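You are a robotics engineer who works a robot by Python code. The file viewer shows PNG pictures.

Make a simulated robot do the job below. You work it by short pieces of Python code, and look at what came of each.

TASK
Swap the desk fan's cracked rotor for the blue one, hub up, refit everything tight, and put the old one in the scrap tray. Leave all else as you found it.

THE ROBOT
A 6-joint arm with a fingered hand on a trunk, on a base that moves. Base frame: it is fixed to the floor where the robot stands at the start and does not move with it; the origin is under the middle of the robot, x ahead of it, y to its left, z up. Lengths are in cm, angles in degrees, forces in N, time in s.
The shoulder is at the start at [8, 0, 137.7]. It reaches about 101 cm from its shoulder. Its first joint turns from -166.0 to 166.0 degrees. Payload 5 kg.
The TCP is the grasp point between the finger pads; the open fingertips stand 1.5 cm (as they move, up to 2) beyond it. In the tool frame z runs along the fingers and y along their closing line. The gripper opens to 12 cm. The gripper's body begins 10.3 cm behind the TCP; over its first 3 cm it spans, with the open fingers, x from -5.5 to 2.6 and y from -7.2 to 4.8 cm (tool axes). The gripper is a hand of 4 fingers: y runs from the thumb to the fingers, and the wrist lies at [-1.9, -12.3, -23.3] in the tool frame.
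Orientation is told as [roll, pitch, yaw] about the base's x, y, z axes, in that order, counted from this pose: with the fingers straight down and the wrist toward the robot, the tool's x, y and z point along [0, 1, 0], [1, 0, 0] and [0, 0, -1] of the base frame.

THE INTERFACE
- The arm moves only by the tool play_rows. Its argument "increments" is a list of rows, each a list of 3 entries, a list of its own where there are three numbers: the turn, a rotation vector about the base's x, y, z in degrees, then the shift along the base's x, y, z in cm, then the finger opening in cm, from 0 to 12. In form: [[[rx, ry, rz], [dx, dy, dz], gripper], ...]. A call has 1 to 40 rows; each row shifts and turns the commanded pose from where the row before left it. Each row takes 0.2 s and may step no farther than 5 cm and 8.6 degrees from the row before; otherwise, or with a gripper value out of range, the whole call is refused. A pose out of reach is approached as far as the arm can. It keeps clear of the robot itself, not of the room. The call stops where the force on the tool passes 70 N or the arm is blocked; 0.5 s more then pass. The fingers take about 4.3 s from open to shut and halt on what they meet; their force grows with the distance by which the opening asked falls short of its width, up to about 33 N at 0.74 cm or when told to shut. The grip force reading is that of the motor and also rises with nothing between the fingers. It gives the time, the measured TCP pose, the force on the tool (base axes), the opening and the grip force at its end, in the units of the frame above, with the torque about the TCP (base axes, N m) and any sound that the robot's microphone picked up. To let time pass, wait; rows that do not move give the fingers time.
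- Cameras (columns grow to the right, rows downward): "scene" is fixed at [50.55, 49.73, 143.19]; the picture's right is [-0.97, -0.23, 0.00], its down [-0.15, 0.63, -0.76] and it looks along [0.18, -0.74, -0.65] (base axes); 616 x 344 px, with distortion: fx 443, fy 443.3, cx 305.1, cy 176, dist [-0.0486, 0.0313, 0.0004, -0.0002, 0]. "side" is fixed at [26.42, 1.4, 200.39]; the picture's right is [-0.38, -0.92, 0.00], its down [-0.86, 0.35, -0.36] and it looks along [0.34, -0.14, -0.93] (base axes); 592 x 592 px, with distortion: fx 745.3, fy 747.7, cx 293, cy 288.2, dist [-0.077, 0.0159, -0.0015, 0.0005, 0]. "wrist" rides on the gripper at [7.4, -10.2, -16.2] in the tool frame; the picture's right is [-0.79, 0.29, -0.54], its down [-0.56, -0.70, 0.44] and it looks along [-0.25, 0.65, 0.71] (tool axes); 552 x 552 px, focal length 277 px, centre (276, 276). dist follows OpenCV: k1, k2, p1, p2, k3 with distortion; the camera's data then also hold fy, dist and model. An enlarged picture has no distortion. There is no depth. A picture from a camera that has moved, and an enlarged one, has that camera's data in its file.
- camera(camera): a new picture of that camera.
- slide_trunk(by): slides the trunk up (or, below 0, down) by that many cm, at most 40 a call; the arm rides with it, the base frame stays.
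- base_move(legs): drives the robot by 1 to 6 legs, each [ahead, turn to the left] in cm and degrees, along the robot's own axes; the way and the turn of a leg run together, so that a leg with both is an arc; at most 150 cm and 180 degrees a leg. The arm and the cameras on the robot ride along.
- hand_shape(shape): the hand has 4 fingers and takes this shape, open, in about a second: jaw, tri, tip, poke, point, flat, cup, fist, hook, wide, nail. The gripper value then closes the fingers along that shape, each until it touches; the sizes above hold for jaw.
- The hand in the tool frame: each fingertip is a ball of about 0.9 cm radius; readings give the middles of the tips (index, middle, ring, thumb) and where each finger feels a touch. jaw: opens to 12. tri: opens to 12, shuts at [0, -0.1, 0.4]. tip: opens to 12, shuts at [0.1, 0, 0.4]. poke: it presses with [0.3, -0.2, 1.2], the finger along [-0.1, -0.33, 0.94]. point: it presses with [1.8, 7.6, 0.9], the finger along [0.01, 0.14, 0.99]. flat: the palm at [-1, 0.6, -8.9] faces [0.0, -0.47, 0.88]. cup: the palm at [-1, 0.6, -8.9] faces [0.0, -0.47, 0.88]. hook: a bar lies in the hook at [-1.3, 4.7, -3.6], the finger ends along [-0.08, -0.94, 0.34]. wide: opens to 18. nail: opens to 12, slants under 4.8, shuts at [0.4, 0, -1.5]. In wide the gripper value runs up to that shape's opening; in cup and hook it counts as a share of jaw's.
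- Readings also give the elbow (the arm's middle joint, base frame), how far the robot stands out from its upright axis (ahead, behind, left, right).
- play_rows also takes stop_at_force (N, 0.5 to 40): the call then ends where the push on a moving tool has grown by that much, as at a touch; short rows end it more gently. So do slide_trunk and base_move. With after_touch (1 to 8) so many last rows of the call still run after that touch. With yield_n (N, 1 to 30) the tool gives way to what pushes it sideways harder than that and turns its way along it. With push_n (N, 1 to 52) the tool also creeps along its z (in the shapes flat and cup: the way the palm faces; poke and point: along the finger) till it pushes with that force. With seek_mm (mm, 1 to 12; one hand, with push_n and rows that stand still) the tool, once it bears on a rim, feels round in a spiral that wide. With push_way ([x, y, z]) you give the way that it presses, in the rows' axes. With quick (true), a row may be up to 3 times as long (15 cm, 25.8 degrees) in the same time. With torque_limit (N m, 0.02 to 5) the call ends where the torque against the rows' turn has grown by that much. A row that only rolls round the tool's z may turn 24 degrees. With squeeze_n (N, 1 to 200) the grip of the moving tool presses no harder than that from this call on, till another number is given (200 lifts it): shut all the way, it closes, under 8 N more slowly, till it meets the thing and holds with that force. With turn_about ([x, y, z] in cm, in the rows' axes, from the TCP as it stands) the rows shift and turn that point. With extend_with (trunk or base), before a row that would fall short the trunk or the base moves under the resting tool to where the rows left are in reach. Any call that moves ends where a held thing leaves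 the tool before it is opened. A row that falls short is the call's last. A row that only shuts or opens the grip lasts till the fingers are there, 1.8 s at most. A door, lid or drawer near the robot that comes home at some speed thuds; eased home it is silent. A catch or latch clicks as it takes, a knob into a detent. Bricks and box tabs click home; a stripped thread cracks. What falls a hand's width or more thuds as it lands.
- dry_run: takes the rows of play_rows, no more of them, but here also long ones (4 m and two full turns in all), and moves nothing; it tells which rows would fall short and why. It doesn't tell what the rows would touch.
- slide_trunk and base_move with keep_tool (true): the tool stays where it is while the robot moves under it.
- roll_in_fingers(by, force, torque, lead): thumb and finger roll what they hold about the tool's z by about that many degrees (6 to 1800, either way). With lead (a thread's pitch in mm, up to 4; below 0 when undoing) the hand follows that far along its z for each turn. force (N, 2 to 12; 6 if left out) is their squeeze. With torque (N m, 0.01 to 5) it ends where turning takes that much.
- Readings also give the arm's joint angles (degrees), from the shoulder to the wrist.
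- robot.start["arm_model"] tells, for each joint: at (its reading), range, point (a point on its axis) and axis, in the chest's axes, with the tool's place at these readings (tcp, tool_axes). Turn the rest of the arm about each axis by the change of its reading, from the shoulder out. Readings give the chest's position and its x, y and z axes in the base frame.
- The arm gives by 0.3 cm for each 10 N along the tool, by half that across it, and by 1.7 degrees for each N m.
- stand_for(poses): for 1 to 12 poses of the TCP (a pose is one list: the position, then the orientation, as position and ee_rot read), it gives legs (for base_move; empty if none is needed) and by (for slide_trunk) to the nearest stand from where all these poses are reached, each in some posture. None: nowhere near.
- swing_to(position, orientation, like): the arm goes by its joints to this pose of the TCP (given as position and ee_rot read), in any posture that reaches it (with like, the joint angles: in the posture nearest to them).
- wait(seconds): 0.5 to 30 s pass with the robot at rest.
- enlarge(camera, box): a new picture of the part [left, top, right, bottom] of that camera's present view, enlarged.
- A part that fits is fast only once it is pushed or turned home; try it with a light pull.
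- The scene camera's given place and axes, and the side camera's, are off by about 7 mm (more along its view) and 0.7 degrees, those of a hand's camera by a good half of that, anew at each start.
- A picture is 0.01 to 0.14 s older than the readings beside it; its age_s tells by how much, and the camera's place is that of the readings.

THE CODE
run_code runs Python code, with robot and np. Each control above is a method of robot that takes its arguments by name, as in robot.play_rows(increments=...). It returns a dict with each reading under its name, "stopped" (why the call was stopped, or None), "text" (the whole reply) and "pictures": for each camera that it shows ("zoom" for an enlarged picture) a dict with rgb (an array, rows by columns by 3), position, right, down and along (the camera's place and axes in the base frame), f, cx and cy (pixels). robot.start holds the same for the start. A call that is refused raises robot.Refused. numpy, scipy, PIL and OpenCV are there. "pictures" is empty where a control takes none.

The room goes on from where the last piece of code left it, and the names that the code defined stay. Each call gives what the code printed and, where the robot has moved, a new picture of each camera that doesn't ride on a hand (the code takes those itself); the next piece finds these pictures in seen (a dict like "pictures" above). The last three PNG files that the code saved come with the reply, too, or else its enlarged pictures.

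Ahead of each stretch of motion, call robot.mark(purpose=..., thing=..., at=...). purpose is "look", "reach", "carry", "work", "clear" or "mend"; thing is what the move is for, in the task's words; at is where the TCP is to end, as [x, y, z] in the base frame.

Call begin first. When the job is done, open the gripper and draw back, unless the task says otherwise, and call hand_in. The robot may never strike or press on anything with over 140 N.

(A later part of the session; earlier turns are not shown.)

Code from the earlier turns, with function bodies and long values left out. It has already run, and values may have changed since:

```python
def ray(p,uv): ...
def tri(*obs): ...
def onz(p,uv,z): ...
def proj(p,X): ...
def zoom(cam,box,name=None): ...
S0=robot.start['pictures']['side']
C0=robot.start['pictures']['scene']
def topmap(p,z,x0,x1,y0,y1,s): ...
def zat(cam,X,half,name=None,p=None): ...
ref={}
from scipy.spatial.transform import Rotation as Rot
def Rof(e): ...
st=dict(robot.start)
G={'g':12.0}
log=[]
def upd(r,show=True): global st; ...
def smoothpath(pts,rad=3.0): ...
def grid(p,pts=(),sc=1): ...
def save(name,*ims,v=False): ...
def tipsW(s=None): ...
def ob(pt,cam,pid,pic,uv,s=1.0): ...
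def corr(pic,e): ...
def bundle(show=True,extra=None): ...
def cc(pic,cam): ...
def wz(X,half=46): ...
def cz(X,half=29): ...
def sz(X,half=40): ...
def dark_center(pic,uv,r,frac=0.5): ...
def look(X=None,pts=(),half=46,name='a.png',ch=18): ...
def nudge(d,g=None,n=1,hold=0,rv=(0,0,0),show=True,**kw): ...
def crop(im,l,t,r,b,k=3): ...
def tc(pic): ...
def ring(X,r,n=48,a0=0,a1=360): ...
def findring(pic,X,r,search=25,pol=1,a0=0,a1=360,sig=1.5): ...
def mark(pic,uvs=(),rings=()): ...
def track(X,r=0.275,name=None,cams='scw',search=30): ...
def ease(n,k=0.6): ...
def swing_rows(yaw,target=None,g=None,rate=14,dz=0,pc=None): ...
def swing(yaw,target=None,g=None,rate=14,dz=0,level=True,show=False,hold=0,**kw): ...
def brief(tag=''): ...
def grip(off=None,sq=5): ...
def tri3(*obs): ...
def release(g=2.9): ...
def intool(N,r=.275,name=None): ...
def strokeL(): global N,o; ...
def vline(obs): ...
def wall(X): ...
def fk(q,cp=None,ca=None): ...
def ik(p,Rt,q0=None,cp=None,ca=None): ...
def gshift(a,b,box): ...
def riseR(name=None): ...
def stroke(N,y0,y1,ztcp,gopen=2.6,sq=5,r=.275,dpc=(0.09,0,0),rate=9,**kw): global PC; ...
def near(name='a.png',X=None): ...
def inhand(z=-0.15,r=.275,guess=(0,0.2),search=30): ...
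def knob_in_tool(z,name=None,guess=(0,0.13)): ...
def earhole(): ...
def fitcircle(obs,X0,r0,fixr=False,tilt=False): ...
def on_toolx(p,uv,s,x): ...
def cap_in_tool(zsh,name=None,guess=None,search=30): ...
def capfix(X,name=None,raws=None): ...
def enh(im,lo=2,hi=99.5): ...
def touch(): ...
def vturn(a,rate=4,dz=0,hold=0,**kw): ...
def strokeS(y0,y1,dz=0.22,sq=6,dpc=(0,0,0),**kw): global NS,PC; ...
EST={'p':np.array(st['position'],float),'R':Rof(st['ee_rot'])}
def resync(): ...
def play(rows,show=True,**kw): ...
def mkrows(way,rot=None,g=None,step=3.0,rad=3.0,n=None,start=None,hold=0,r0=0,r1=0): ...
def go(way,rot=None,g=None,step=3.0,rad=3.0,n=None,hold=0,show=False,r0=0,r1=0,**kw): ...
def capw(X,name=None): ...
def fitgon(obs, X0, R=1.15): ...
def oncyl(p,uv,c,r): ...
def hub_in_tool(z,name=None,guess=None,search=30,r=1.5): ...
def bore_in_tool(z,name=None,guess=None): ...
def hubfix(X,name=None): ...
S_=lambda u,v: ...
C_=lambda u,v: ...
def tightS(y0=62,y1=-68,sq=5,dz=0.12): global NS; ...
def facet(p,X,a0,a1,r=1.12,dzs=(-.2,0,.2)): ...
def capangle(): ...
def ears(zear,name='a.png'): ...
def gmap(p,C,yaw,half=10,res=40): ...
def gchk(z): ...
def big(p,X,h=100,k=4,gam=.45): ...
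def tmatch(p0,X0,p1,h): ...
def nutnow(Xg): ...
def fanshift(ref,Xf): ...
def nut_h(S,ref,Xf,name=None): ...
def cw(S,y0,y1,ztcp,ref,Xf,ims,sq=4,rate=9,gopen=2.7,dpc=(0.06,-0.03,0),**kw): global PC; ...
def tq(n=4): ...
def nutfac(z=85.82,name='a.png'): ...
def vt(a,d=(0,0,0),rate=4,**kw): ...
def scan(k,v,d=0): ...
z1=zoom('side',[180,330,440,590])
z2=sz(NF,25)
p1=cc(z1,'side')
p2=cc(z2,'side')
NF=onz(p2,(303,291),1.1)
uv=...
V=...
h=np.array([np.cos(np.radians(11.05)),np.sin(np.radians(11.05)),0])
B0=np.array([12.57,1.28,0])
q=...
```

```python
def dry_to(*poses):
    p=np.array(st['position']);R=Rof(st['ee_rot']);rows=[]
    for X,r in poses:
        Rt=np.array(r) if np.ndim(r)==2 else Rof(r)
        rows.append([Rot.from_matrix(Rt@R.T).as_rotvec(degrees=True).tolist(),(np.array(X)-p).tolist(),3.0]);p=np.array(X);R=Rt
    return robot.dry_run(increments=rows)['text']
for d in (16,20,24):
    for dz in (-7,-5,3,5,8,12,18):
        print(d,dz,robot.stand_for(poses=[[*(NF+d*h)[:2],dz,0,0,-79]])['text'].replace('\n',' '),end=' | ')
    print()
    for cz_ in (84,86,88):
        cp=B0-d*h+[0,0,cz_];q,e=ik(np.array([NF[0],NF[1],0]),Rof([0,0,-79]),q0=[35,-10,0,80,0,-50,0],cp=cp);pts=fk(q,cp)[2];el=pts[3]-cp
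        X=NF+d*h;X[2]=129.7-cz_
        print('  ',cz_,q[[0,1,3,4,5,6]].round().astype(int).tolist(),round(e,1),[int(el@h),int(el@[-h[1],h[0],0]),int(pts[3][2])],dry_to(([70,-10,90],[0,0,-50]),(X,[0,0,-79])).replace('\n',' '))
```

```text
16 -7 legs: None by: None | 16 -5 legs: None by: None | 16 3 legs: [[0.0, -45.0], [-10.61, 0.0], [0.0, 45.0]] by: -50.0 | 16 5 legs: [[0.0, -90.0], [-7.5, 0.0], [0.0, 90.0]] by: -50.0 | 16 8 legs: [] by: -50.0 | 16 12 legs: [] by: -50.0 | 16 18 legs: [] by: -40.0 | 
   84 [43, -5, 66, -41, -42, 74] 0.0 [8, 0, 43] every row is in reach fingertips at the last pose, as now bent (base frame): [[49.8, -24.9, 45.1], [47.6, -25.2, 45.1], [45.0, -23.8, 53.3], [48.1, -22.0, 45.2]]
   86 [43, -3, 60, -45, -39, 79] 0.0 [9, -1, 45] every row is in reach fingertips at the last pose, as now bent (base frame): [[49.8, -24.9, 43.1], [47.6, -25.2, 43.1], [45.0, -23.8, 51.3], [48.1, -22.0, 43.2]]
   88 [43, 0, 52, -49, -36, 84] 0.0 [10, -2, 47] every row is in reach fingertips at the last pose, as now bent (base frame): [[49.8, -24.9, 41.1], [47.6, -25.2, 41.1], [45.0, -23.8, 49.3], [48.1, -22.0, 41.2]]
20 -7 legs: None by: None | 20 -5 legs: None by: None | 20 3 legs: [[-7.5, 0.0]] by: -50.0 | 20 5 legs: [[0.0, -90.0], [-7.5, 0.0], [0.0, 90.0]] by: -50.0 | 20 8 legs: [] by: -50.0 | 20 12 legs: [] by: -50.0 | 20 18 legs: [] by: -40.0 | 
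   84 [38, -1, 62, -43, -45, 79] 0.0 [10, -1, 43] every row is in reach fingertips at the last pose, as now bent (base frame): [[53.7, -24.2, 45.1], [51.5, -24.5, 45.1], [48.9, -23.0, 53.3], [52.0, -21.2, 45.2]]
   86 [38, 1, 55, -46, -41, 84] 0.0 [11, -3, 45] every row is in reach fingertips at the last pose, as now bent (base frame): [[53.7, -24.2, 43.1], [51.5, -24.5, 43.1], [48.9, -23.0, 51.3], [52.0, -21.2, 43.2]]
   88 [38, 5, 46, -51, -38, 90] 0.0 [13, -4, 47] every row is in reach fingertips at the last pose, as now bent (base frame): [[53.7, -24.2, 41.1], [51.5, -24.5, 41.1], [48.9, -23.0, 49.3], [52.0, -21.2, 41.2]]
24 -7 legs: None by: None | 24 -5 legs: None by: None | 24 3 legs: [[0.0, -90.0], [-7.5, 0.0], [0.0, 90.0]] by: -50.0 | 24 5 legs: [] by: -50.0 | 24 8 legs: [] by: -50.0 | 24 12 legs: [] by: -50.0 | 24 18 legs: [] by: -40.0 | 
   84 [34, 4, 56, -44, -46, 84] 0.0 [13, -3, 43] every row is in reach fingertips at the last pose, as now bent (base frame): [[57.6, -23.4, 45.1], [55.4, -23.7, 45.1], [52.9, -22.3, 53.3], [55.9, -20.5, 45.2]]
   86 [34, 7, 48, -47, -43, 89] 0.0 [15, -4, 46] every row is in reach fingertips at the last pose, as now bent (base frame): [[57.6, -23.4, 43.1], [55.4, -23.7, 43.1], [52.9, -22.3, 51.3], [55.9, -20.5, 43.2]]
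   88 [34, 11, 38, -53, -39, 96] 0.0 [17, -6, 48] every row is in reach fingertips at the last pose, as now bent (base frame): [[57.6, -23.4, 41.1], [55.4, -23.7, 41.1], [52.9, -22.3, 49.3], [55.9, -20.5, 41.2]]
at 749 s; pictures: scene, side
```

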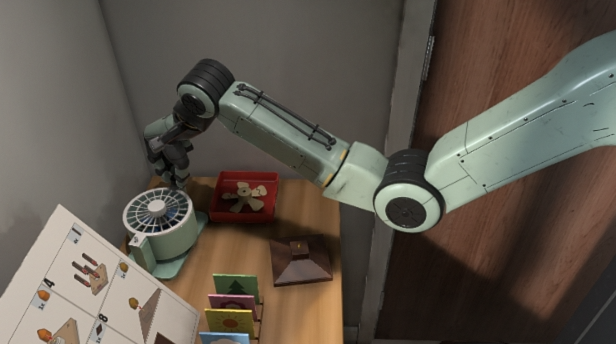

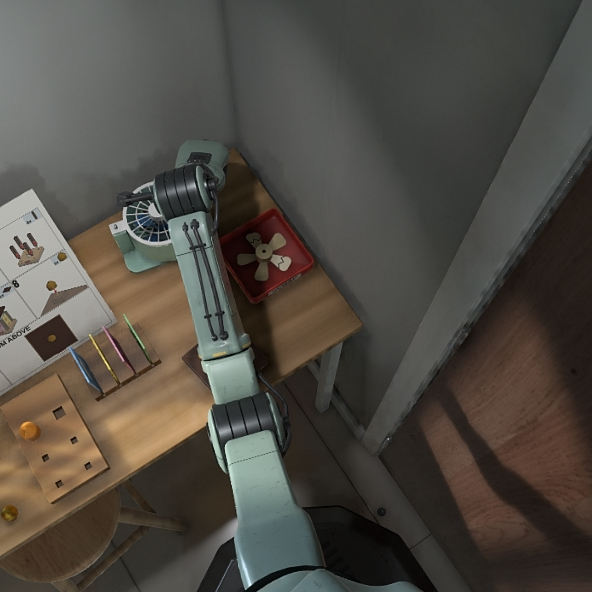

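```python
def clr(d,z,yaw,cz_,R=32,H=25):
    cp=B0-d*h+[0,0,cz_];q,e=ik(np.array([NF[0],NF[1],z]),Rof([0,0,yaw]),q0=[35,-10,0,80,0,-50,0],cp=cp);pts=fk(q,cp)[2]
    t=np.linspace(0,1,20)[:,None];L=np.vstack([pts[i]*(1-t)+pts[i+1]*t for i in (3,4,5)])
    r=np.linalg.norm(L[:,:2]-cp[:2],axis=1);D=np.hypot(np.maximum(r-R,0),np.maximum(L[:,2]-H,0));return round(float(D.min()),1),int(q[3]),round(float(e),1)
for H in (20,25,30):
    print(H,'ok',[clr(*a,79.7,H=H)[0] for a in [(16,8,-79),(20,8,-79),(24,5,-79),(32,0,-79),(28,0,-95),(36,0,-55),(36,0,-30),(36,0,-10)]],'no',[clr(*a,79.7,H=H)[0] for a in [(16,5,-79),(20,5,-79),(24,3,-79),(28,0,-79),(32,0,-55),(32,0,-30),(32,0,-10)]])
    for d in (20,24,26,28): print('   ',d,[(c_,clr(d,0,-79,c_,H=H)) for c_ in (84,86,88,90)])
def tiltR(yaw,t): return Rof([0,0,yaw])@Rot.from_rotvec([0,-t,0],degrees=True).as_matrix()   # t>0: hand body leans to tool +x
print((tiltR(60,75)@np.array([-1.9,-12.3,-23.3])).round(1),(tiltR(60,75)@np.array([7.4,-10.2,-16.2])).round(1))
for d in (0,12,26):
  for cz_ in (110,120,130):
    cp=B0-d*h+[0,0,cz_]
    for yaw in (30,60):
        q=[0,0,0,110,0,-60,0];out=[]
        for t in (0,25,50,75):
            q,e=ik(np.array([61,9.5,76.]),tiltR(yaw,t),q0=q,cp=cp);out.append((q[[0,1,3,4,5,6]].round().astype(int).tolist(),round(float(e),1)))
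        print(d,cz_,yaw,out,fk(q,cp)[2][3].round())
```

```text
20 ok [7.4, 9.8, 10.0, 9.6, 9.3, 9.7, 8.9, 9.5] no [5.5, 8.4, 8.5, 7.8, 7.9, 7.4, 7.9]
    20 [(84, (5.7, 61, 0.0)), (86, (5.9, 54, 0.0)), (88, (6.1, 46, 0.0)), (90, (6.4, 35, 0.0))]
    24 [(84, (7.5, 55, 0.0)), (86, (8.0, 47, 0.0)), (88, (8.6, 37, 0.0)), (90, (9.3, 17, 0.0))]
    26 [(84, (8.5, 52, 0.0)), (86, (9.2, 43, 0.0)), (88, (10.0, 31, 0.0)), (90, (10.9, 11, 0.6))]
    28 [(84, (9.6, 47, 0.0)), (86, (10.5, 38, 0.0)), (88, (11.7, 20, 0.0)), (90, (12.3, 11, 1.4))]
25 ok [4.6, 6.9, 5.1, 5.1, 4.8, 5.1, 4.3, 5.0] no [3.4, 4.4, 3.7, 3.2, 3.3, 2.8, 3.3]
    20 [(84, (1.3, 61, 0.0)), (86, (1.8, 54, 0.0)), (88, (2.3, 46, 0.0)), (90, (2.9, 35, 0.0))]
    24 [(84, (3.2, 55, 0.0)), (86, (3.9, 47, 0.0)), (88, (4.9, 37, 0.0)), (90, (6.3, 17, 0.0))]
    26 [(84, (4.2, 52, 0.0)), (86, (5.2, 43, 0.0)), (88, (6.4, 31, 0.0)), (90, (8.0, 11, 0.6))]
    28 [(84, (5.4, 47, 0.0)), (86, (6.6, 38, 0.0)), (88, (8.4, 20, 0.0)), (90, (9.3, 11, 1.4))]
30 ok [1.6, 2.0, 0.2, 0.6, 0.3, 0.7, 0.0, 0.5] no [0.0, 0.0, 0.0, 0.0, 0.0, 0.0, 0.0]
    20 [(84, (0.0, 61, 0.0)), (86, (0.0, 54, 0.0)), (88, (0.0, 46, 0.0)), (90, (0.0, 35, 0.0))]
    24 [(84, (0.0, 55, 0.0)), (86, (0.3, 47, 0.0)), (88, (1.2, 37, 0.0)), (90, (3.3, 17, 0.0))]
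    26 [(84, (0.2, 52, 0.0)), (86, (1.3, 43, 0.0)), (88, (2.8, 31, 0.0)), (90, (5.2, 11, 0.6))]
    28 [(84, (1.1, 47, 0.0)), (86, (2.7, 38, 0.0)), (88, (5.1, 20, 0.0)), (90, (6.4, 11, 1.4))]
[-25.2   0.4   7.9] [-20.3  -0.1  -3. ]
0 110 30 [([13, 9, 141, 21, -115, -17], 1.1), ([-5, 5, 147, -11, -109, -30], 0.0), ([-24, -4, 143, -41, -92, -33], 0.0), ([-35, -11, 132, -68, -78, -27], 0.0)] [18.  0. 69.]
0 110 60 [([19, 11, 132, 41, -115, -39], 4.0), ([11, 6, 146, 22, -111, -53], 0.0), ([-2, -11, 147, 1, -76, -65], 2.4), ([-14, -27, 144, -25, -42, -58], 0.0)] [ 7. -3. 72.]
0 120 30 [([13, -1, 133, 19, -99, -23], 0.0), ([-5, -8, 138, -11, -87, -26], 0.0), ([-24, -13, 132, -43, -76, -20], 0.0), ([-35, -15, 118, -72, -72, -10], 0.0)] [16. -2. 80.]
0 120 60 [([19, 6, 125, 37, -111, -48], 0.0), ([11, -7, 137, 21, -90, -61], 0.0), ([-1, -22, 138, 2, -57, -66], 0.0), ([-14, -30, 129, -40, -26, -41], 0.0)] [ 5. -4. 83.]
0 130 30 [([13, -8, 122, 19, -82, -29], 0.0), ([-5, -14, 125, -11, -68, -22], 0.0), ([-24, -16, 117, -47, -64, -6], 0.0), ([-35, -15, 101, -78, -68, 8], 0.0)] [16. -2. 90.]
0 130 60 [([19, 0, 114, 34, -96, -59], 0.0), ([11, -13, 124, 22, -73, -68], 0.0), ([-1, -25, 123, 3, -39, -67], 0.0), ([-14, -29, 111, -75, -17, -3], 0.0)] [ 6. -4. 92.]
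12 110 30 [([9, 23, 121, 18, -110, -17], 0.0), ([-4, 18, 127, -10, -102, -30], 0.0), ([-16, 10, 126, -36, -86, -35], 0.0), ([-24, 4, 117, -61, -70, -31], 0.0)] [14.  4. 70.]
12 110 60 [([14, 28, 111, 36, -115, -40], 0.1), ([8, 18, 126, 19, -103, -54], 0.0), ([-1, 4, 134, 2, -79, -65], 0.0), ([-8, -8, 130, -15, -45, -68], 0.0)] [ 7. -0. 69.]
12 120 30 [([9, 14, 114, 17, -94, -22], 0.0), ([-4, 8, 119, -10, -85, -27], 0.0), ([-16, 3, 116, -38, -72, -24], 0.0), ([-24, 0, 104, -68, -63, -14], 0.0)] [12.  3. 79.]
12 120 60 [([14, 20, 104, 33, -103, -49], 0.0), ([8, 9, 119, 18, -87, -59], 0.0), ([-1, -4, 123, 3, -60, -66], 0.0), ([-8, -13, 117, -23, -28, -58], 0.0)] [ 4. -1. 79.]
12 130 30 [([9, 8, 103, 17, -79, -27], 0.0), ([-4, 3, 108, -10, -68, -24], 0.0), ([-16, 0, 102, -43, -59, -13], 0.0), ([-24, 0, 87, -78, -58, 5], 0.0)] [12.  3. 89.]
12 130 60 [([14, 15, 94, 32, -90, -57], 0.0), ([8, 3, 107, 19, -71, -65], 0.0), ([-1, -8, 110, 3, -43, -67], 0.0), ([-8, -13, 100, -50, -14, -30], 0.0)] [ 4. -1. 89.]
26 110 30 [([7, 38, 92, 15, -96, -20], 0.0), ([-3, 33, 100, -9, -90, -28], 0.0), ([-12, 26, 100, -33, -76, -32], 0.0), ([-18, 21, 93, -60, -62, -27], 0.0)] [11.  7. 73.]
26 110 60 [([11, 44, 79, 32, -101, -47], 0.0), ([6, 33, 99, 17, -91, -56], 0.0), ([-1, 21, 110, 3, -71, -66], 0.0), ([-5, 10, 109, -12, -42, -70], 0.0)] [ 6.  1. 71.]
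26 120 30 [([7, 31, 86, 15, -83, -23], 0.0), ([-3, 26, 93, -9, -76, -26], 0.0), ([-12, 21, 91, -36, -64, -24], 0.0), ([-18, 19, 80, -69, -55, -11], 0.0)] [ 9.  6. 83.]
26 120 60 [([11, 39, 72, 31, -90, -54], 0.0), ([6, 26, 92, 17, -78, -60], 0.0), ([-1, 15, 100, 3, -56, -66], 0.0), ([-5, 7, 96, -19, -26, -62], 0.0)] [ 3.  0. 80.]
26 130 30 [([7, 28, 74, 16, -69, -27], 0.0), ([-3, 22, 81, -10, -61, -23], 0.0), ([-12, 19, 77, -43, -52, -12], 0.0), ([-18, 21, 60, -82, -50, 11], 0.0)] [11.  6. 93.]
26 130 60 [([11, 37, 59, 32, -77, -62], 0.0), ([6, 23, 81, 19, -64, -65], 0.0), ([-1, 12, 87, 4, -40, -68], 0.0), ([-5, 7, 79, -46, -12, -34], 0.0)] [ 4.  0. 90.]
at 749 s; pictures: none, as the robot has not moved
```

```python
robot.mark(purpose='clear',thing='right thumb nut',at=[63,-8,88])
release(2.9);resync();p=EST['p']
go([(p[0],p[1],91.5),(76,-8,90),(63,-8,87)],rot=[0,0,-50],g=5,step=4,r0=3);brief()
def nutpos(X,name=None):
    o=track(X,cams='sc',name=name);P,e=tri3(o['s'][:2],o['c'][:2]);return P.round(3),round(e,3),round(o['s'][2],2),round(o['c'][2],2),facet(o['c'][0],P-[0,0,.55],70,180)
print('now',nutpos([90.57,-7.75,85.82],'a.png'))
for k,X in (('R',[92.29,-8.33,85.8]),('L',[89.3,6.95,85.8])):
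    if 's'+k in ref:
        a,b=cc(ref['s'+k],'side'),cc(ref['c'+k],'scene');u1,q1=findring(a,X,.275,40);u2,q2=findring(b,X,.275,30);P,e=tri3((a,u1),(b,u2));print('orig',k,P.round(3),round(e,3),q1,q2,facet(b,P-[0,0,.55],70,180))
fL_s=cc(sz([89.9,7.8,84.8],25),'side');fL_c=cc(cz([89.9,7.8,84.8],16),'scene');save('b.png',grid(fL_s),grid(fL_c))
```

```text
752.9 [63.14, -7.94, 86.9] [-0.4, 0.0, -50.1] F [-0.3, 0.1, 0.4] T [0.02, -0.01, -0.04] w 4.96 0.0 [1.15, 3.39, 0.55] [-0.05, -3.63, 0.42] 
now (array([90.603, -7.834, 85.825]), 0.001, 0.38, 0.48, (np.float64(21.2), np.float64(0.69)))
orig R [92.339 -8.324 85.828] 0.001 0.3958264074587919 0.48337729008137825 (np.float64(9.9), np.float64(0.7))
orig L [89.305  6.961 85.849] 0.001 0.39078821864862273 0.4924000779955911 (np.float64(9.4), np.float64(0.83))
at 753 s; pictures: scene, side, a.png, b.png
```

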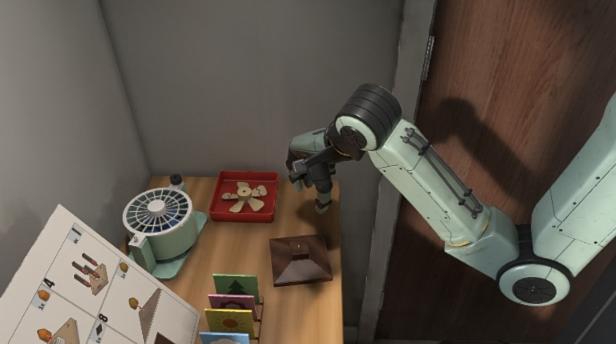

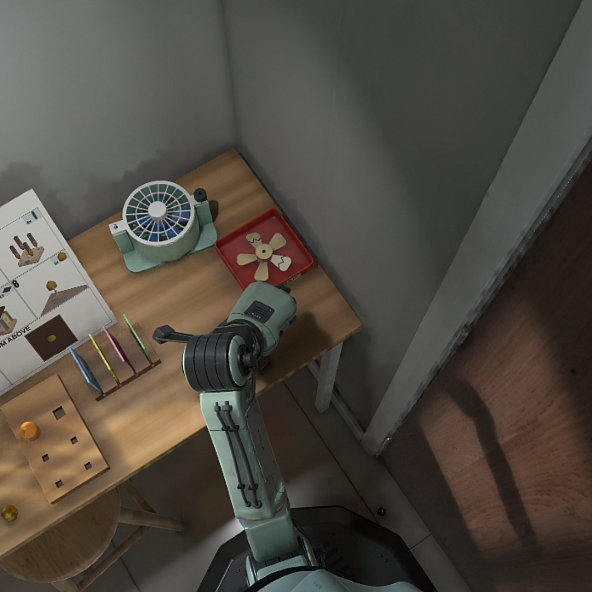

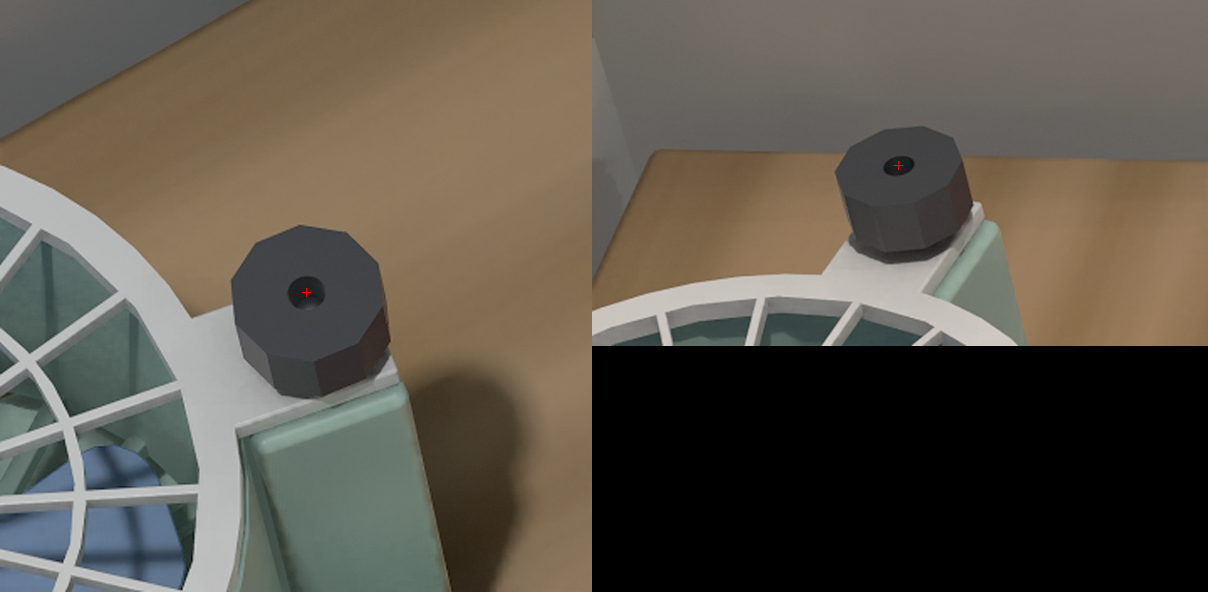

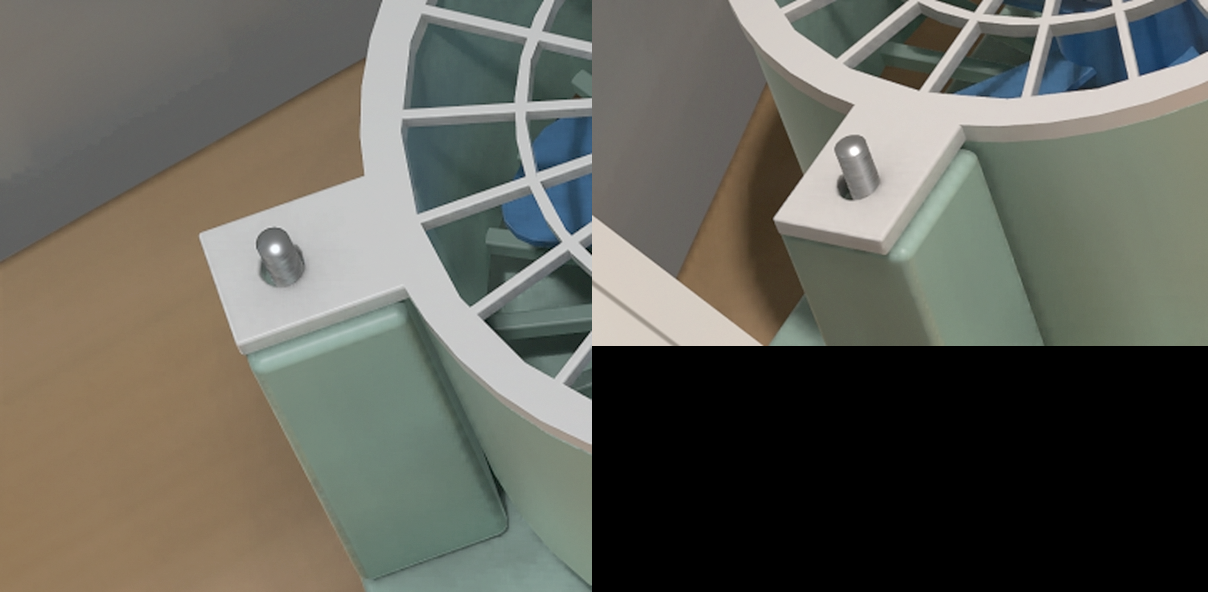

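```python
robot.mark(purpose='mend',thing='left thumb nut',at=[32.75,-26.66,0.4])
upd(robot.hand_shape(shape='nail'),False);G['g']=12.;brief();print(st['fingertips'])
r=upd(robot.base_move(legs=[[-27,0]]));resync();print([l for l in r['text'].split('\n') if l.startswith(('robot x','chest p','trunk'))])
```

```text
753.8 [63.12, -7.95, 86.89] [-0.5, 0.1, -50.1] F [0.5, 1.0, 0.6] T [0.0, 0.01, 0.01] w 11.19 0.1 [0.08, 6.48, 0.45] [-0.01, -6.95, 0.29] 
[[0.08, 6.48, 0.45], [-1.25, -0.36, -5.18], [-3.34, -0.82, -6.67], [-0.01, -6.95, 0.29]]
t: 756.2
position: [36.92, -12.84, 86.98]
ee_rot: [-0.4, 0.2, -50.0]
ft_force: [0.5, -0.2, 0.6]
wrist_torque: [0.01, 0.01, -0.03]
width: 11.46
grasp_force: 0.1
shape: nail
fingertips: [[-0.06, 6.82, 0.27], [-1.13, -0.41, -5.56], [-3.34, -0.82, -6.67], [0.03, -7.06, 0.23]]
joint angles: [15.0, 3.9, 0.0, 130.5, -26.9, -105.4, 31.8]
['trunk travel left (down, up): [-57.6, 26.4]', 'robot x, y, heading: [-13.71, -4.02, 11.2]', 'chest position: [-13.96, -3.98, 129.63]']
at 756 s; pictures: scene, side
```

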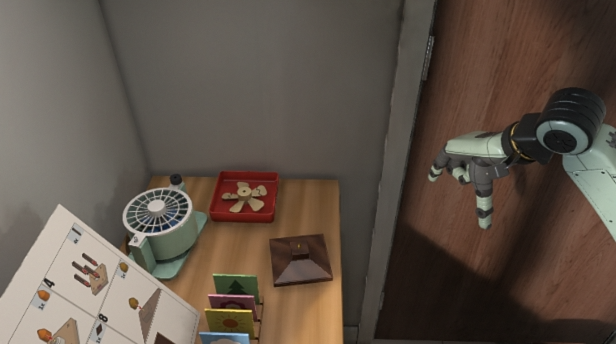

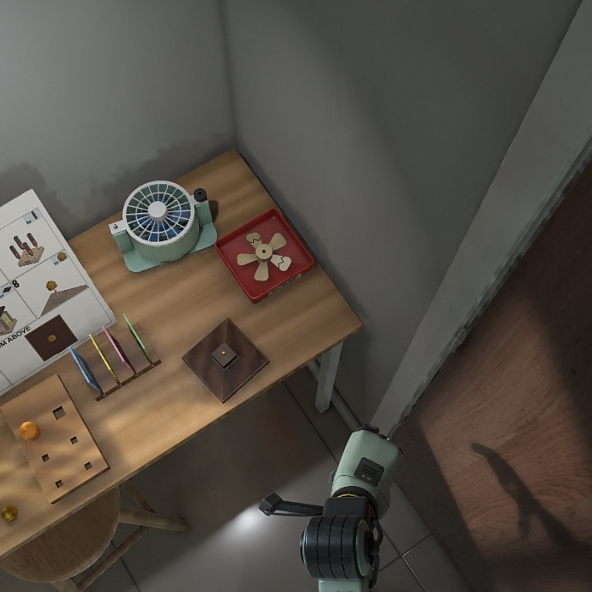

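```python
print(dry_to(([32.0,-23.5,53],[0,0,-79])))
go([(32.0,-23.5,53)],rot=[0,0,-79],g=3.3,step=3.6);brief();print(st['fingertips'],st['joint angles'],st['chest position'])
X=np.array(st['position'])+[0,0,3]
c=cc(cz(X,29),'scene');w=zoom('wrist',[195,235,345,385]);s=cc(sz(X,40),'side')
save('a.png',crop(grid(c),130,0,490,346,1.7),grid(w),grid(s))
```

```text
every row is in reach
fingertips at the last pose, as now bent (base frame): [[33.3, -30.3, 52.7], [30.8, -23.5, 58.5], [28.6, -23.5, 59.6], [30.7, -16.8, 52.8]]
 759.3 [31.95, -23.5, 53.02] [0.0, 0.0, -78.8] F [-0.2, 0.1, -0.3] T [0.0, 0.01, -0.01] w 3.31 0.2 [0.25, 2.63, -1.47] [0.29, -2.65, -1.72] 
[[0.25, 2.63, -1.47], [-1.08, -0.37, -5.62], [-3.34, -0.82, -6.67], [0.29, -2.65, -1.72]] [26.7, -1.3, 0.0, 76.2, -37.5, -62.0, 77.5] [-13.59, -3.87, 129.6]
at 759 s; pictures: scene, side, a.png
```

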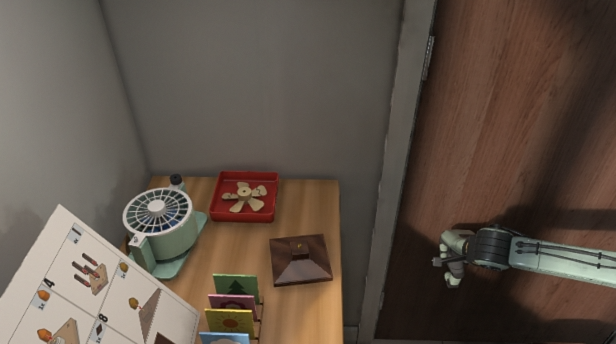

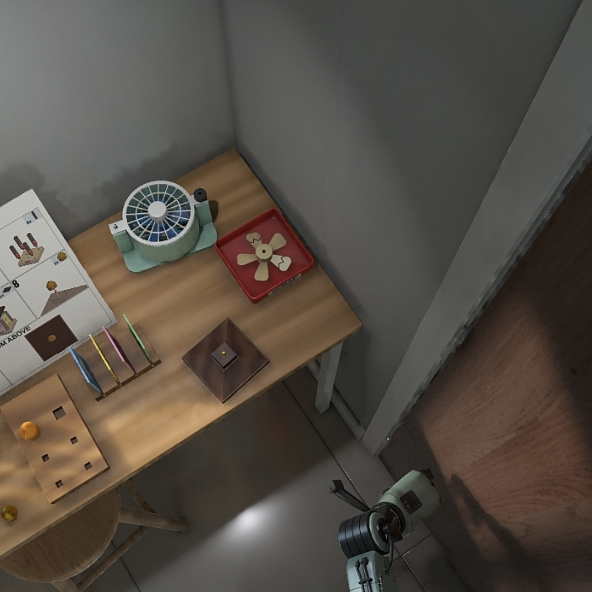

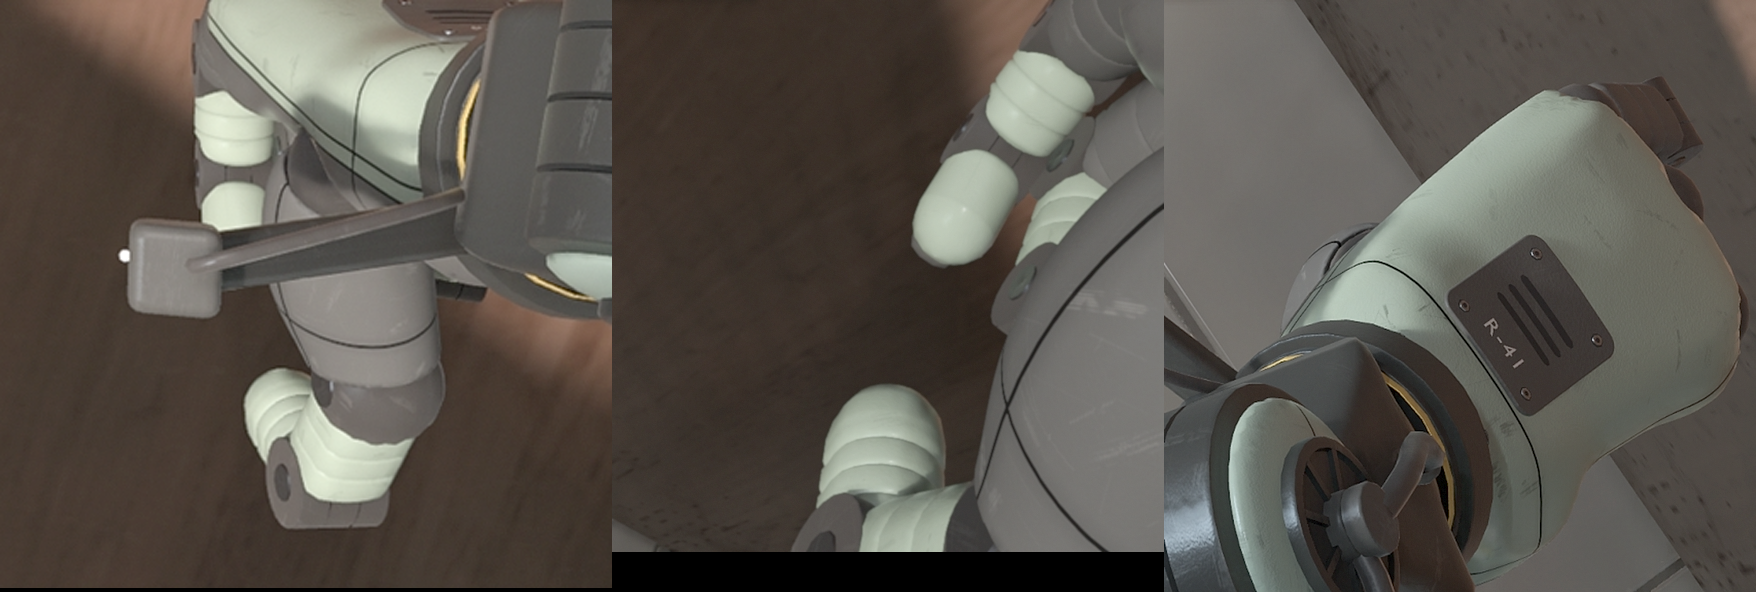

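```python
R_=Rof(st['ee_rot']);P_=np.array(st['position'])
for uv in [(496,77),(537,143),(583,315),(380,90)]:
    print(uv,[((onz(s,uv,P_[2]+dz)-P_)@R_).round(1) for dz in (4,6,10)])
print(wall(P_))
wf=robot.camera(camera='wrist')['pictures']['wrist'];save('a.png',grid(cc(wf,'wrist'),[NF]))
```

```text
(496, 77) [array([ 1.5,  7.4, -4. ]), array([ 1.5,  7. , -6. ]), array([  1.5,   6.1, -10. ])]
(537, 143) [array([-0.4,  7.3, -4. ]), array([-0.4,  6.9, -6. ]), array([ -0.4,   6. , -10. ])]
(583, 315) [array([-4.5,  5.7, -4. ]), array([-4.4,  5.2, -6. ]), array([ -4.3,   4.4, -10. ])]
(380, 90) [array([ 3. ,  4.7, -4. ]), array([ 2.9,  4.3, -6. ]), array([  2.8,   3.5, -10. ])]
(np.float64(72.6456593953732), np.float64(10.192280075772608))
at 759 s; pictures: a.png
```

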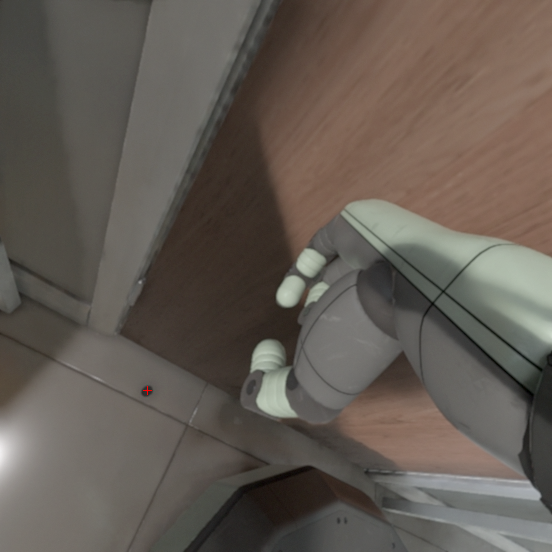

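```python
print([(c_,clr(27,0.3,-45,c_,H=25),clr(27,3,-45,c_,H=25)) for c_ in (86,88,89.6)])
upd(robot.slide_trunk(by=-40),False);resync();brief();print(st['chest position'],st['joint angles'])
PN=np.array([0.32,0,0]);T=NF-Rof([0,0,-45])@PN
print(dry_to(([T[0],T[1]+.6,4],[0,0,-45]),([T[0],T[1],0],[0,0,-45]),([T[0],T[1],-0.8],[0,0,-45])))
w=cc(wz(NF),'wrist');wf=cc(robot.camera(camera='wrist')['pictures']['wrist'],'wrist');save('a.png',grid(w,[NF]),grid(wf))
```

```text
[(86, (3.2, 51, 0.0), (4.8, 60, 0.0)), (88, (3.9, 41, 0.0), (5.2, 53, 0.0)), (89.6, (4.6, 31, 0.0), (5.7, 47, 0.0))]
 764.8 [31.92, -23.51, 13.12] [0.0, 0.0, -78.8] F [-0.7, -0.9, -0.5] T [0.01, -0.02, -0.02] w 3.31 0.1 [0.25, 2.63, -1.47] [0.29, -2.65, -1.72] 
[-13.67, -3.98, 89.59] [26.7, -1.3, 0.0, 76.3, -37.5, -62.1, 77.5]
would fall short: row 3 (row 3: the arm is stretched; short by 0.3 cm and 0.0 degrees; another posture of the arm reaches the last pose; with extend_with the robot looks for a place from which the rows are in reach)
fingertips at the last pose, as now bent (base frame): [[34.6, -28.5, 0.6], [31.5, -27.4, 4.7], [29.6, -28.6, 5.7], [30.8, -24.7, 0.8]]
at 765 s; pictures: scene, side, a.png
```

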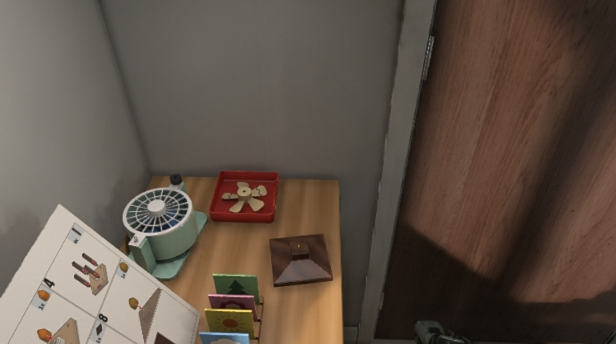

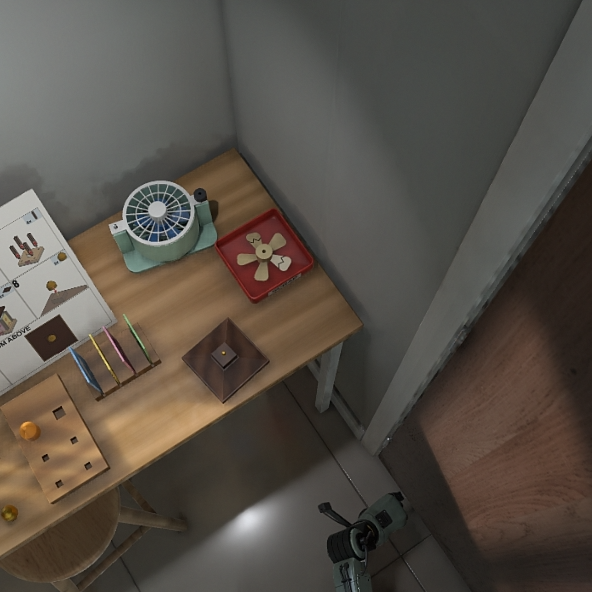

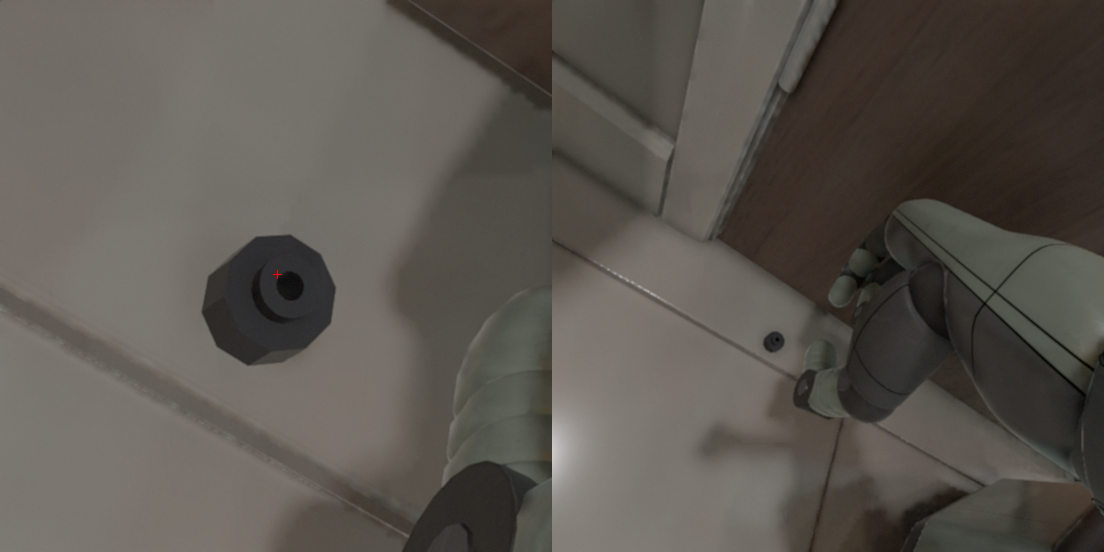

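```python
uv,q=findring(w,[NF[0],NF[1],1.5],.275,30);NFw=onz(w,uv,1.5);print(uv,q,NFw,wall(NFw))
for uv in [(410,0),(551,96)]: print([np.round(wall(onz(w,uv,z)),2) for z in (0,.5,1)])
print([(yw,clr(26.8,-0.6,yw,88.6,H=25)) for yw in (-45,-50,-55)])
upd(robot.slide_trunk(by=-1.0),False);resync();brief();print(st['chest position'])
for yw in (-44,-48,-54):
    T=NFw-Rof([0,0,yw])@PN
    print(yw,dry_to(([T[0],T[1]+.4,3],[0,0,yw]),([T[0],T[1],0],[0,0,yw]),([T[0],T[1],-0.6],[0,0,yw]),([T[0],T[1],-1.0],[0,0,yw])).split('\n')[0])
```

```text
[289.75419704 285.49476597] 0.4570644538083572 [ 32.48 -26.45   1.5 ] (np.float64(72.68828352450676), np.float64(7.195351117052434))
[array([72.71, -0.83]), array([72.59, -0.46]), array([72.47, -0.1 ])]
[array([76.7 , -0.81]), array([76.51, -0.45]), array([76.31, -0.08])]
[(-45, (3.8, 33, 0.0)), (-50, (4.0, 32, 0.0)), (-55, (4.4, 31, 0.0))]
 765.6 [31.96, -23.57, 12.11] [0.0, 0.0, -78.8] F [0.5, 0.4, -0.4] T [0.0, 0.02, -0.02] w 3.31 0.0 [0.25, 2.63, -1.47] [0.29, -2.65, -1.72] 
[-13.59, -4.08, 88.7]
-44 every row is in reach
-48 every row is in reach
-54 every row is in reach
at 766 s; pictures: scene, side
```

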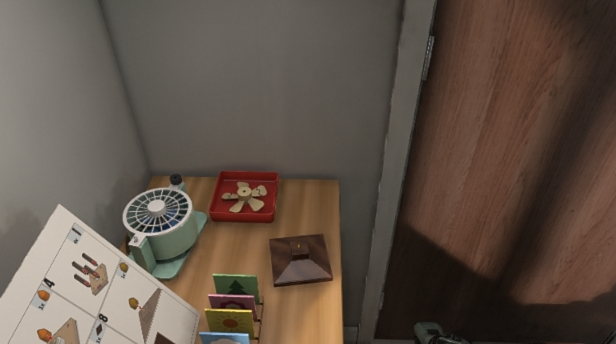

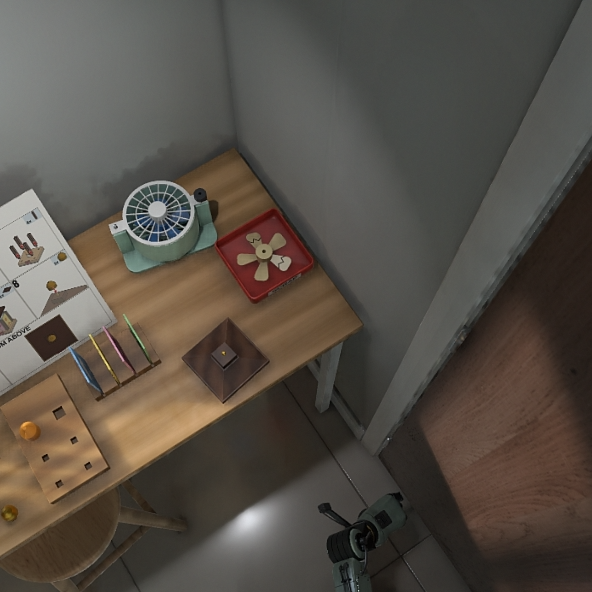

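```python
T=NFw-Rof([0,0,-44])@PN
go([(T[0]-.1,T[1]+1.2,5.5),(T[0],T[1]+.15,1.8)],rot=[0,0,-44],step=2,n=10,r1=2);brief();print(st['fingertips'],touch())
PC=PN.copy()
off,q=intool(NFw,name='a.png');print(off,q)
s=cc(sz(np.array(st['position'])+[1,-4,4],35),'side');save('b.png',grid(s))
```

```text
768.1 [32.26, -26.38, 1.54] [0.2, -0.1, -44.3] F [-0.6, -0.4, -0.5] T [0.01, -0.02, -0.01] w 3.31 0.1 [0.25, 2.63, -1.47] [0.29, -2.65, -1.72] 
[[0.25, 2.63, -1.47], [-1.08, -0.37, -5.62], [-3.34, -0.82, -6.67], [0.29, -2.65, -1.72]] []
[0.07 0.06 0.04] 0.5086116438590181
at 768 s; pictures: scene, side, a.png, b.png
```

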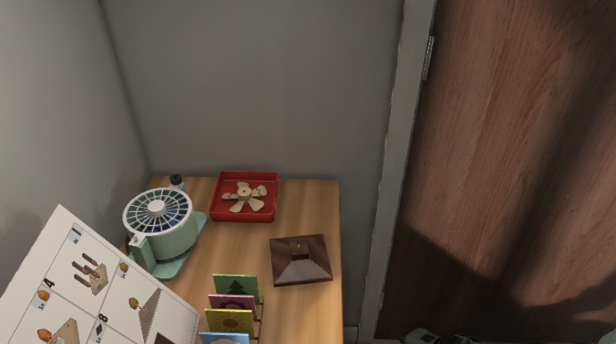

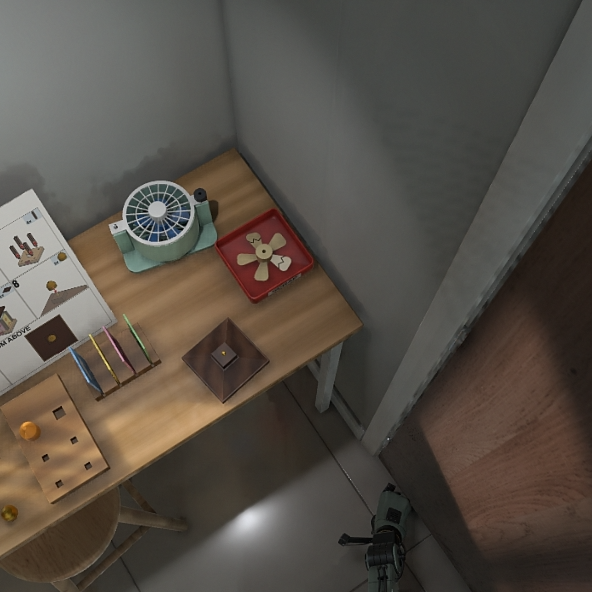

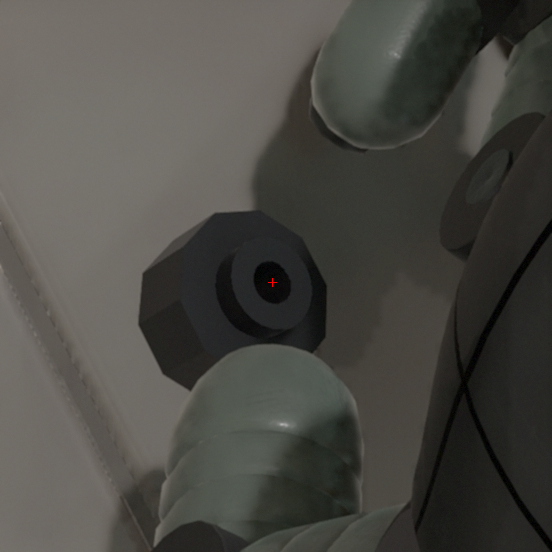

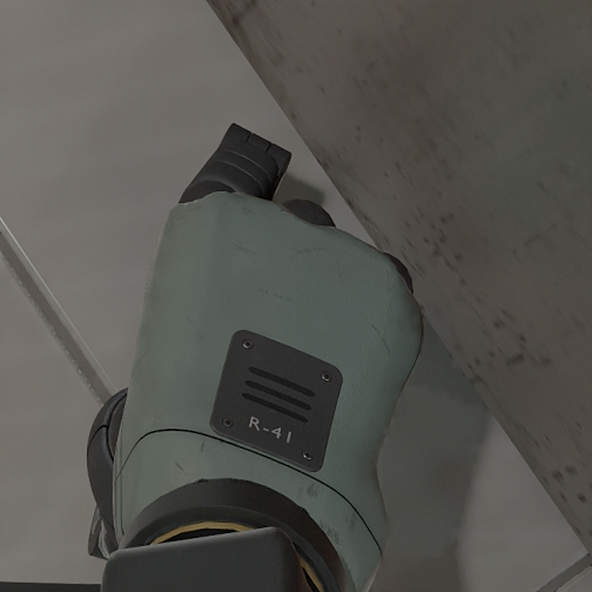

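```python
d=Rof(st['ee_rot'])@np.array([-0.26,0.1,0])
rows=[[[0,0,0],[float(d[0]*w_),float(d[1]*w_),-z_],3.3] for w_,z_ in zip((.5,.5,0,0,0,0,0,0,0,0),(.35,.45,.45,.35,.2,.15,.12,.12,.12,.12))]
play(rows,False,stop_at_force=2.2);brief();print(st['fingertips'],touch())
off,q=intool(NFw,name='a.png');print(off,q)
```

```text
770.4 [32.12, -26.79, -0.55] [0.2, -0.1, -44.3] F [0.1, 0.2, 0.8] T [-0.02, 0.0, 0.04] w 3.32 0.1 [0.32, 2.5, -1.51] [0.29, -2.65, -1.72] 
[[0.32, 2.5, -1.51], [-1.08, -0.37, -5.62], [-3.34, -0.82, -6.67], [0.29, -2.65, -1.72]] ['touch: [[0.75, 2.02, -0.61], -, -, -]']
[ 0.44  0.01 -2.05] 0.4924445400880117
at 770 s; pictures: scene, side, a.png
```

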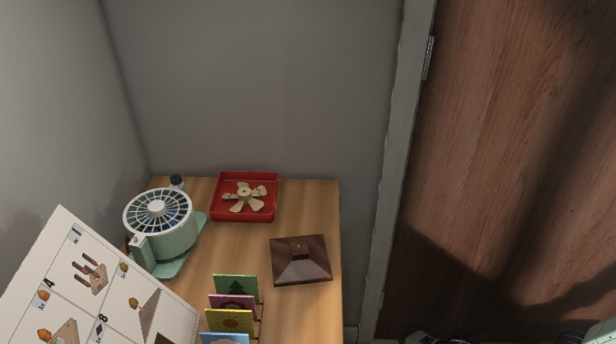

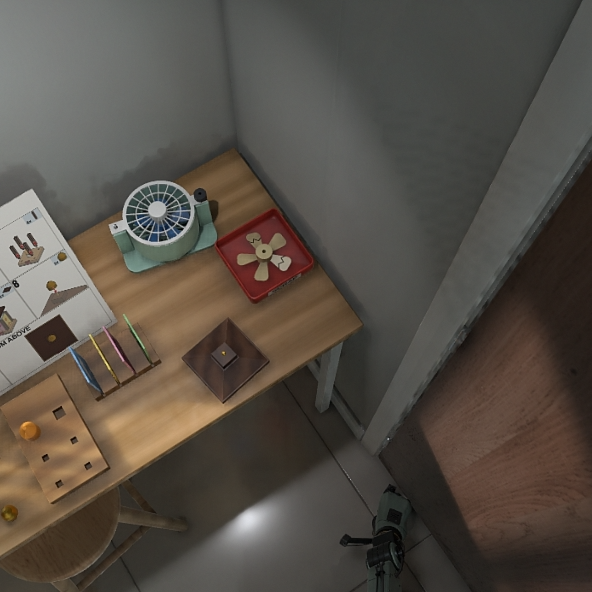

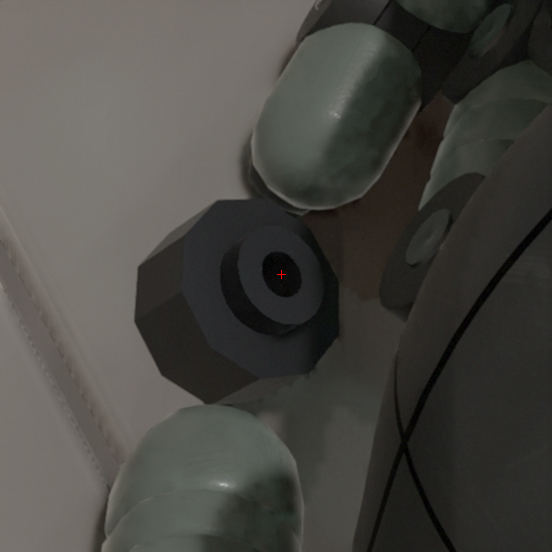

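```python
d=Rof(st['ee_rot'])@np.array([0.12,0.02,0])
play([[[0,0,0],[float(d[0]),float(d[1]),-0.08],3.3],[[0,0,0],[0,0,0],3.3],[[0,0,0],[0,0,0],3.3]]+[[[0,0,0],[0,0,0],0.0]]*4,False,squeeze_n=5,push_n=3);brief();print(st['fingertips'],touch())
off,q=intool(NFw,name='a.png');print(off,q)
```

```text
773.0 [32.33, -26.69, -0.71] [0.2, -0.1, -44.3] F [-0.13, -1.02, 2.98] T [-0.01, -0.06, 0.0] w 1.84 5.1 [0.39, 1.72, -1.6] [0.33, -1.95, -1.77] 
[[0.39, 1.72, -1.6], [-1.15, -0.45, -6.66], [-3.35, -0.68, -7.5], [0.33, -1.95, -1.77]] ['touch: [[0.68, 1.13, -1.15], -, -, [0.2, -1.25, -1.71]]']
[ 0.27 -0.15 -2.21] 0.49726801490708844
at 773 s; pictures: scene, side, a.png
```

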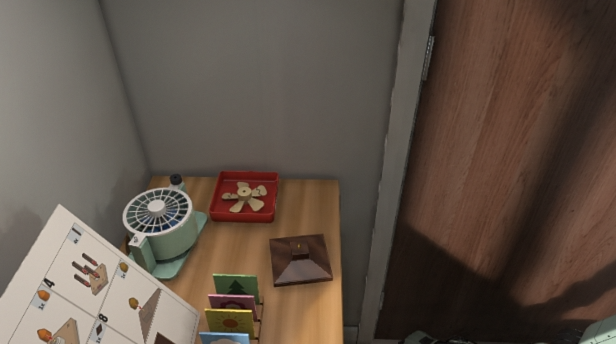

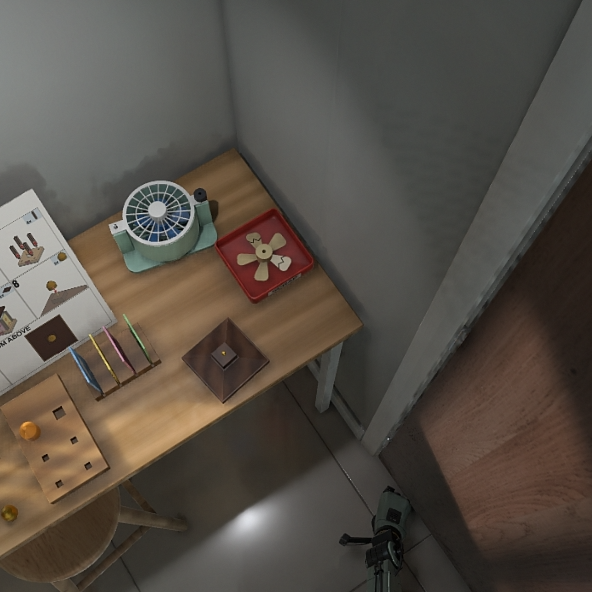

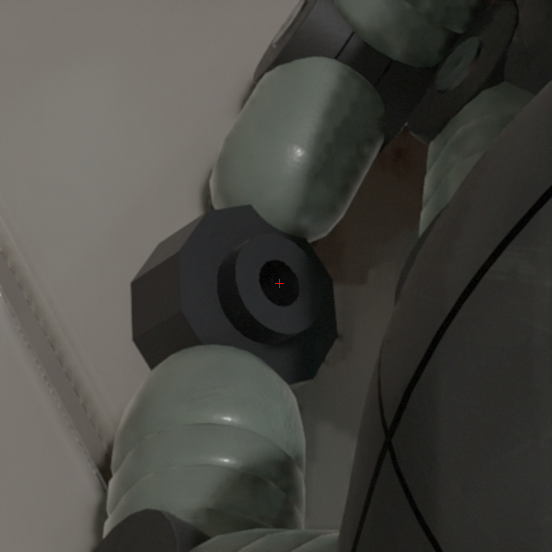

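```python
play([[[0,0,0],[0,0,z_],0.0] for z_ in (.3,.6,.5)],False);brief();print(st['fingertips'],touch())
def wn(): return zoom('wrist',[235,267,327,359])
def nn(z=-2.2):
    w=wn();p=tc(w);uv,q=findring(p,[0.3,-0.1,z],.275,45);return w,onz(p,uv,z),uv.round(1),round(q,2)
a=nn();print(a[1:]);upd(robot.wait(seconds=1.5),False);b=nn();print(b[1:],st['width'],touch());save('a.png',grid(a[0]),grid(b[0]))
```

```text
774.1 [32.26, -26.6, 0.61] [0.2, 0.0, -44.3] F [0.8, 0.3, -0.1] T [-0.04, -0.03, 0.01] w 1.88 5.3 [0.39, 1.74, -1.52] [0.33, -1.95, -1.77] 
[[0.39, 1.74, -1.52], [-1.09, -0.3, -6.71], [-3.27, -0.65, -7.63], [0.33, -1.95, -1.77]] ['touch: [[0.54, 0.99, -1.54], -, -, [0.15, -1.26, -1.72]]']
(array([ 0.29, -0.16, -2.2 ]), array([295. , 318.4]), 0.49)
(array([ 0.29, -0.16, -2.2 ]), array([295. , 318.4]), 0.48) 1.88 ['touch: [[0.46, 0.98, -1.53], -, -, [0.21, -1.22, -1.7]]']
at 776 s; pictures: scene, side, a.png
```

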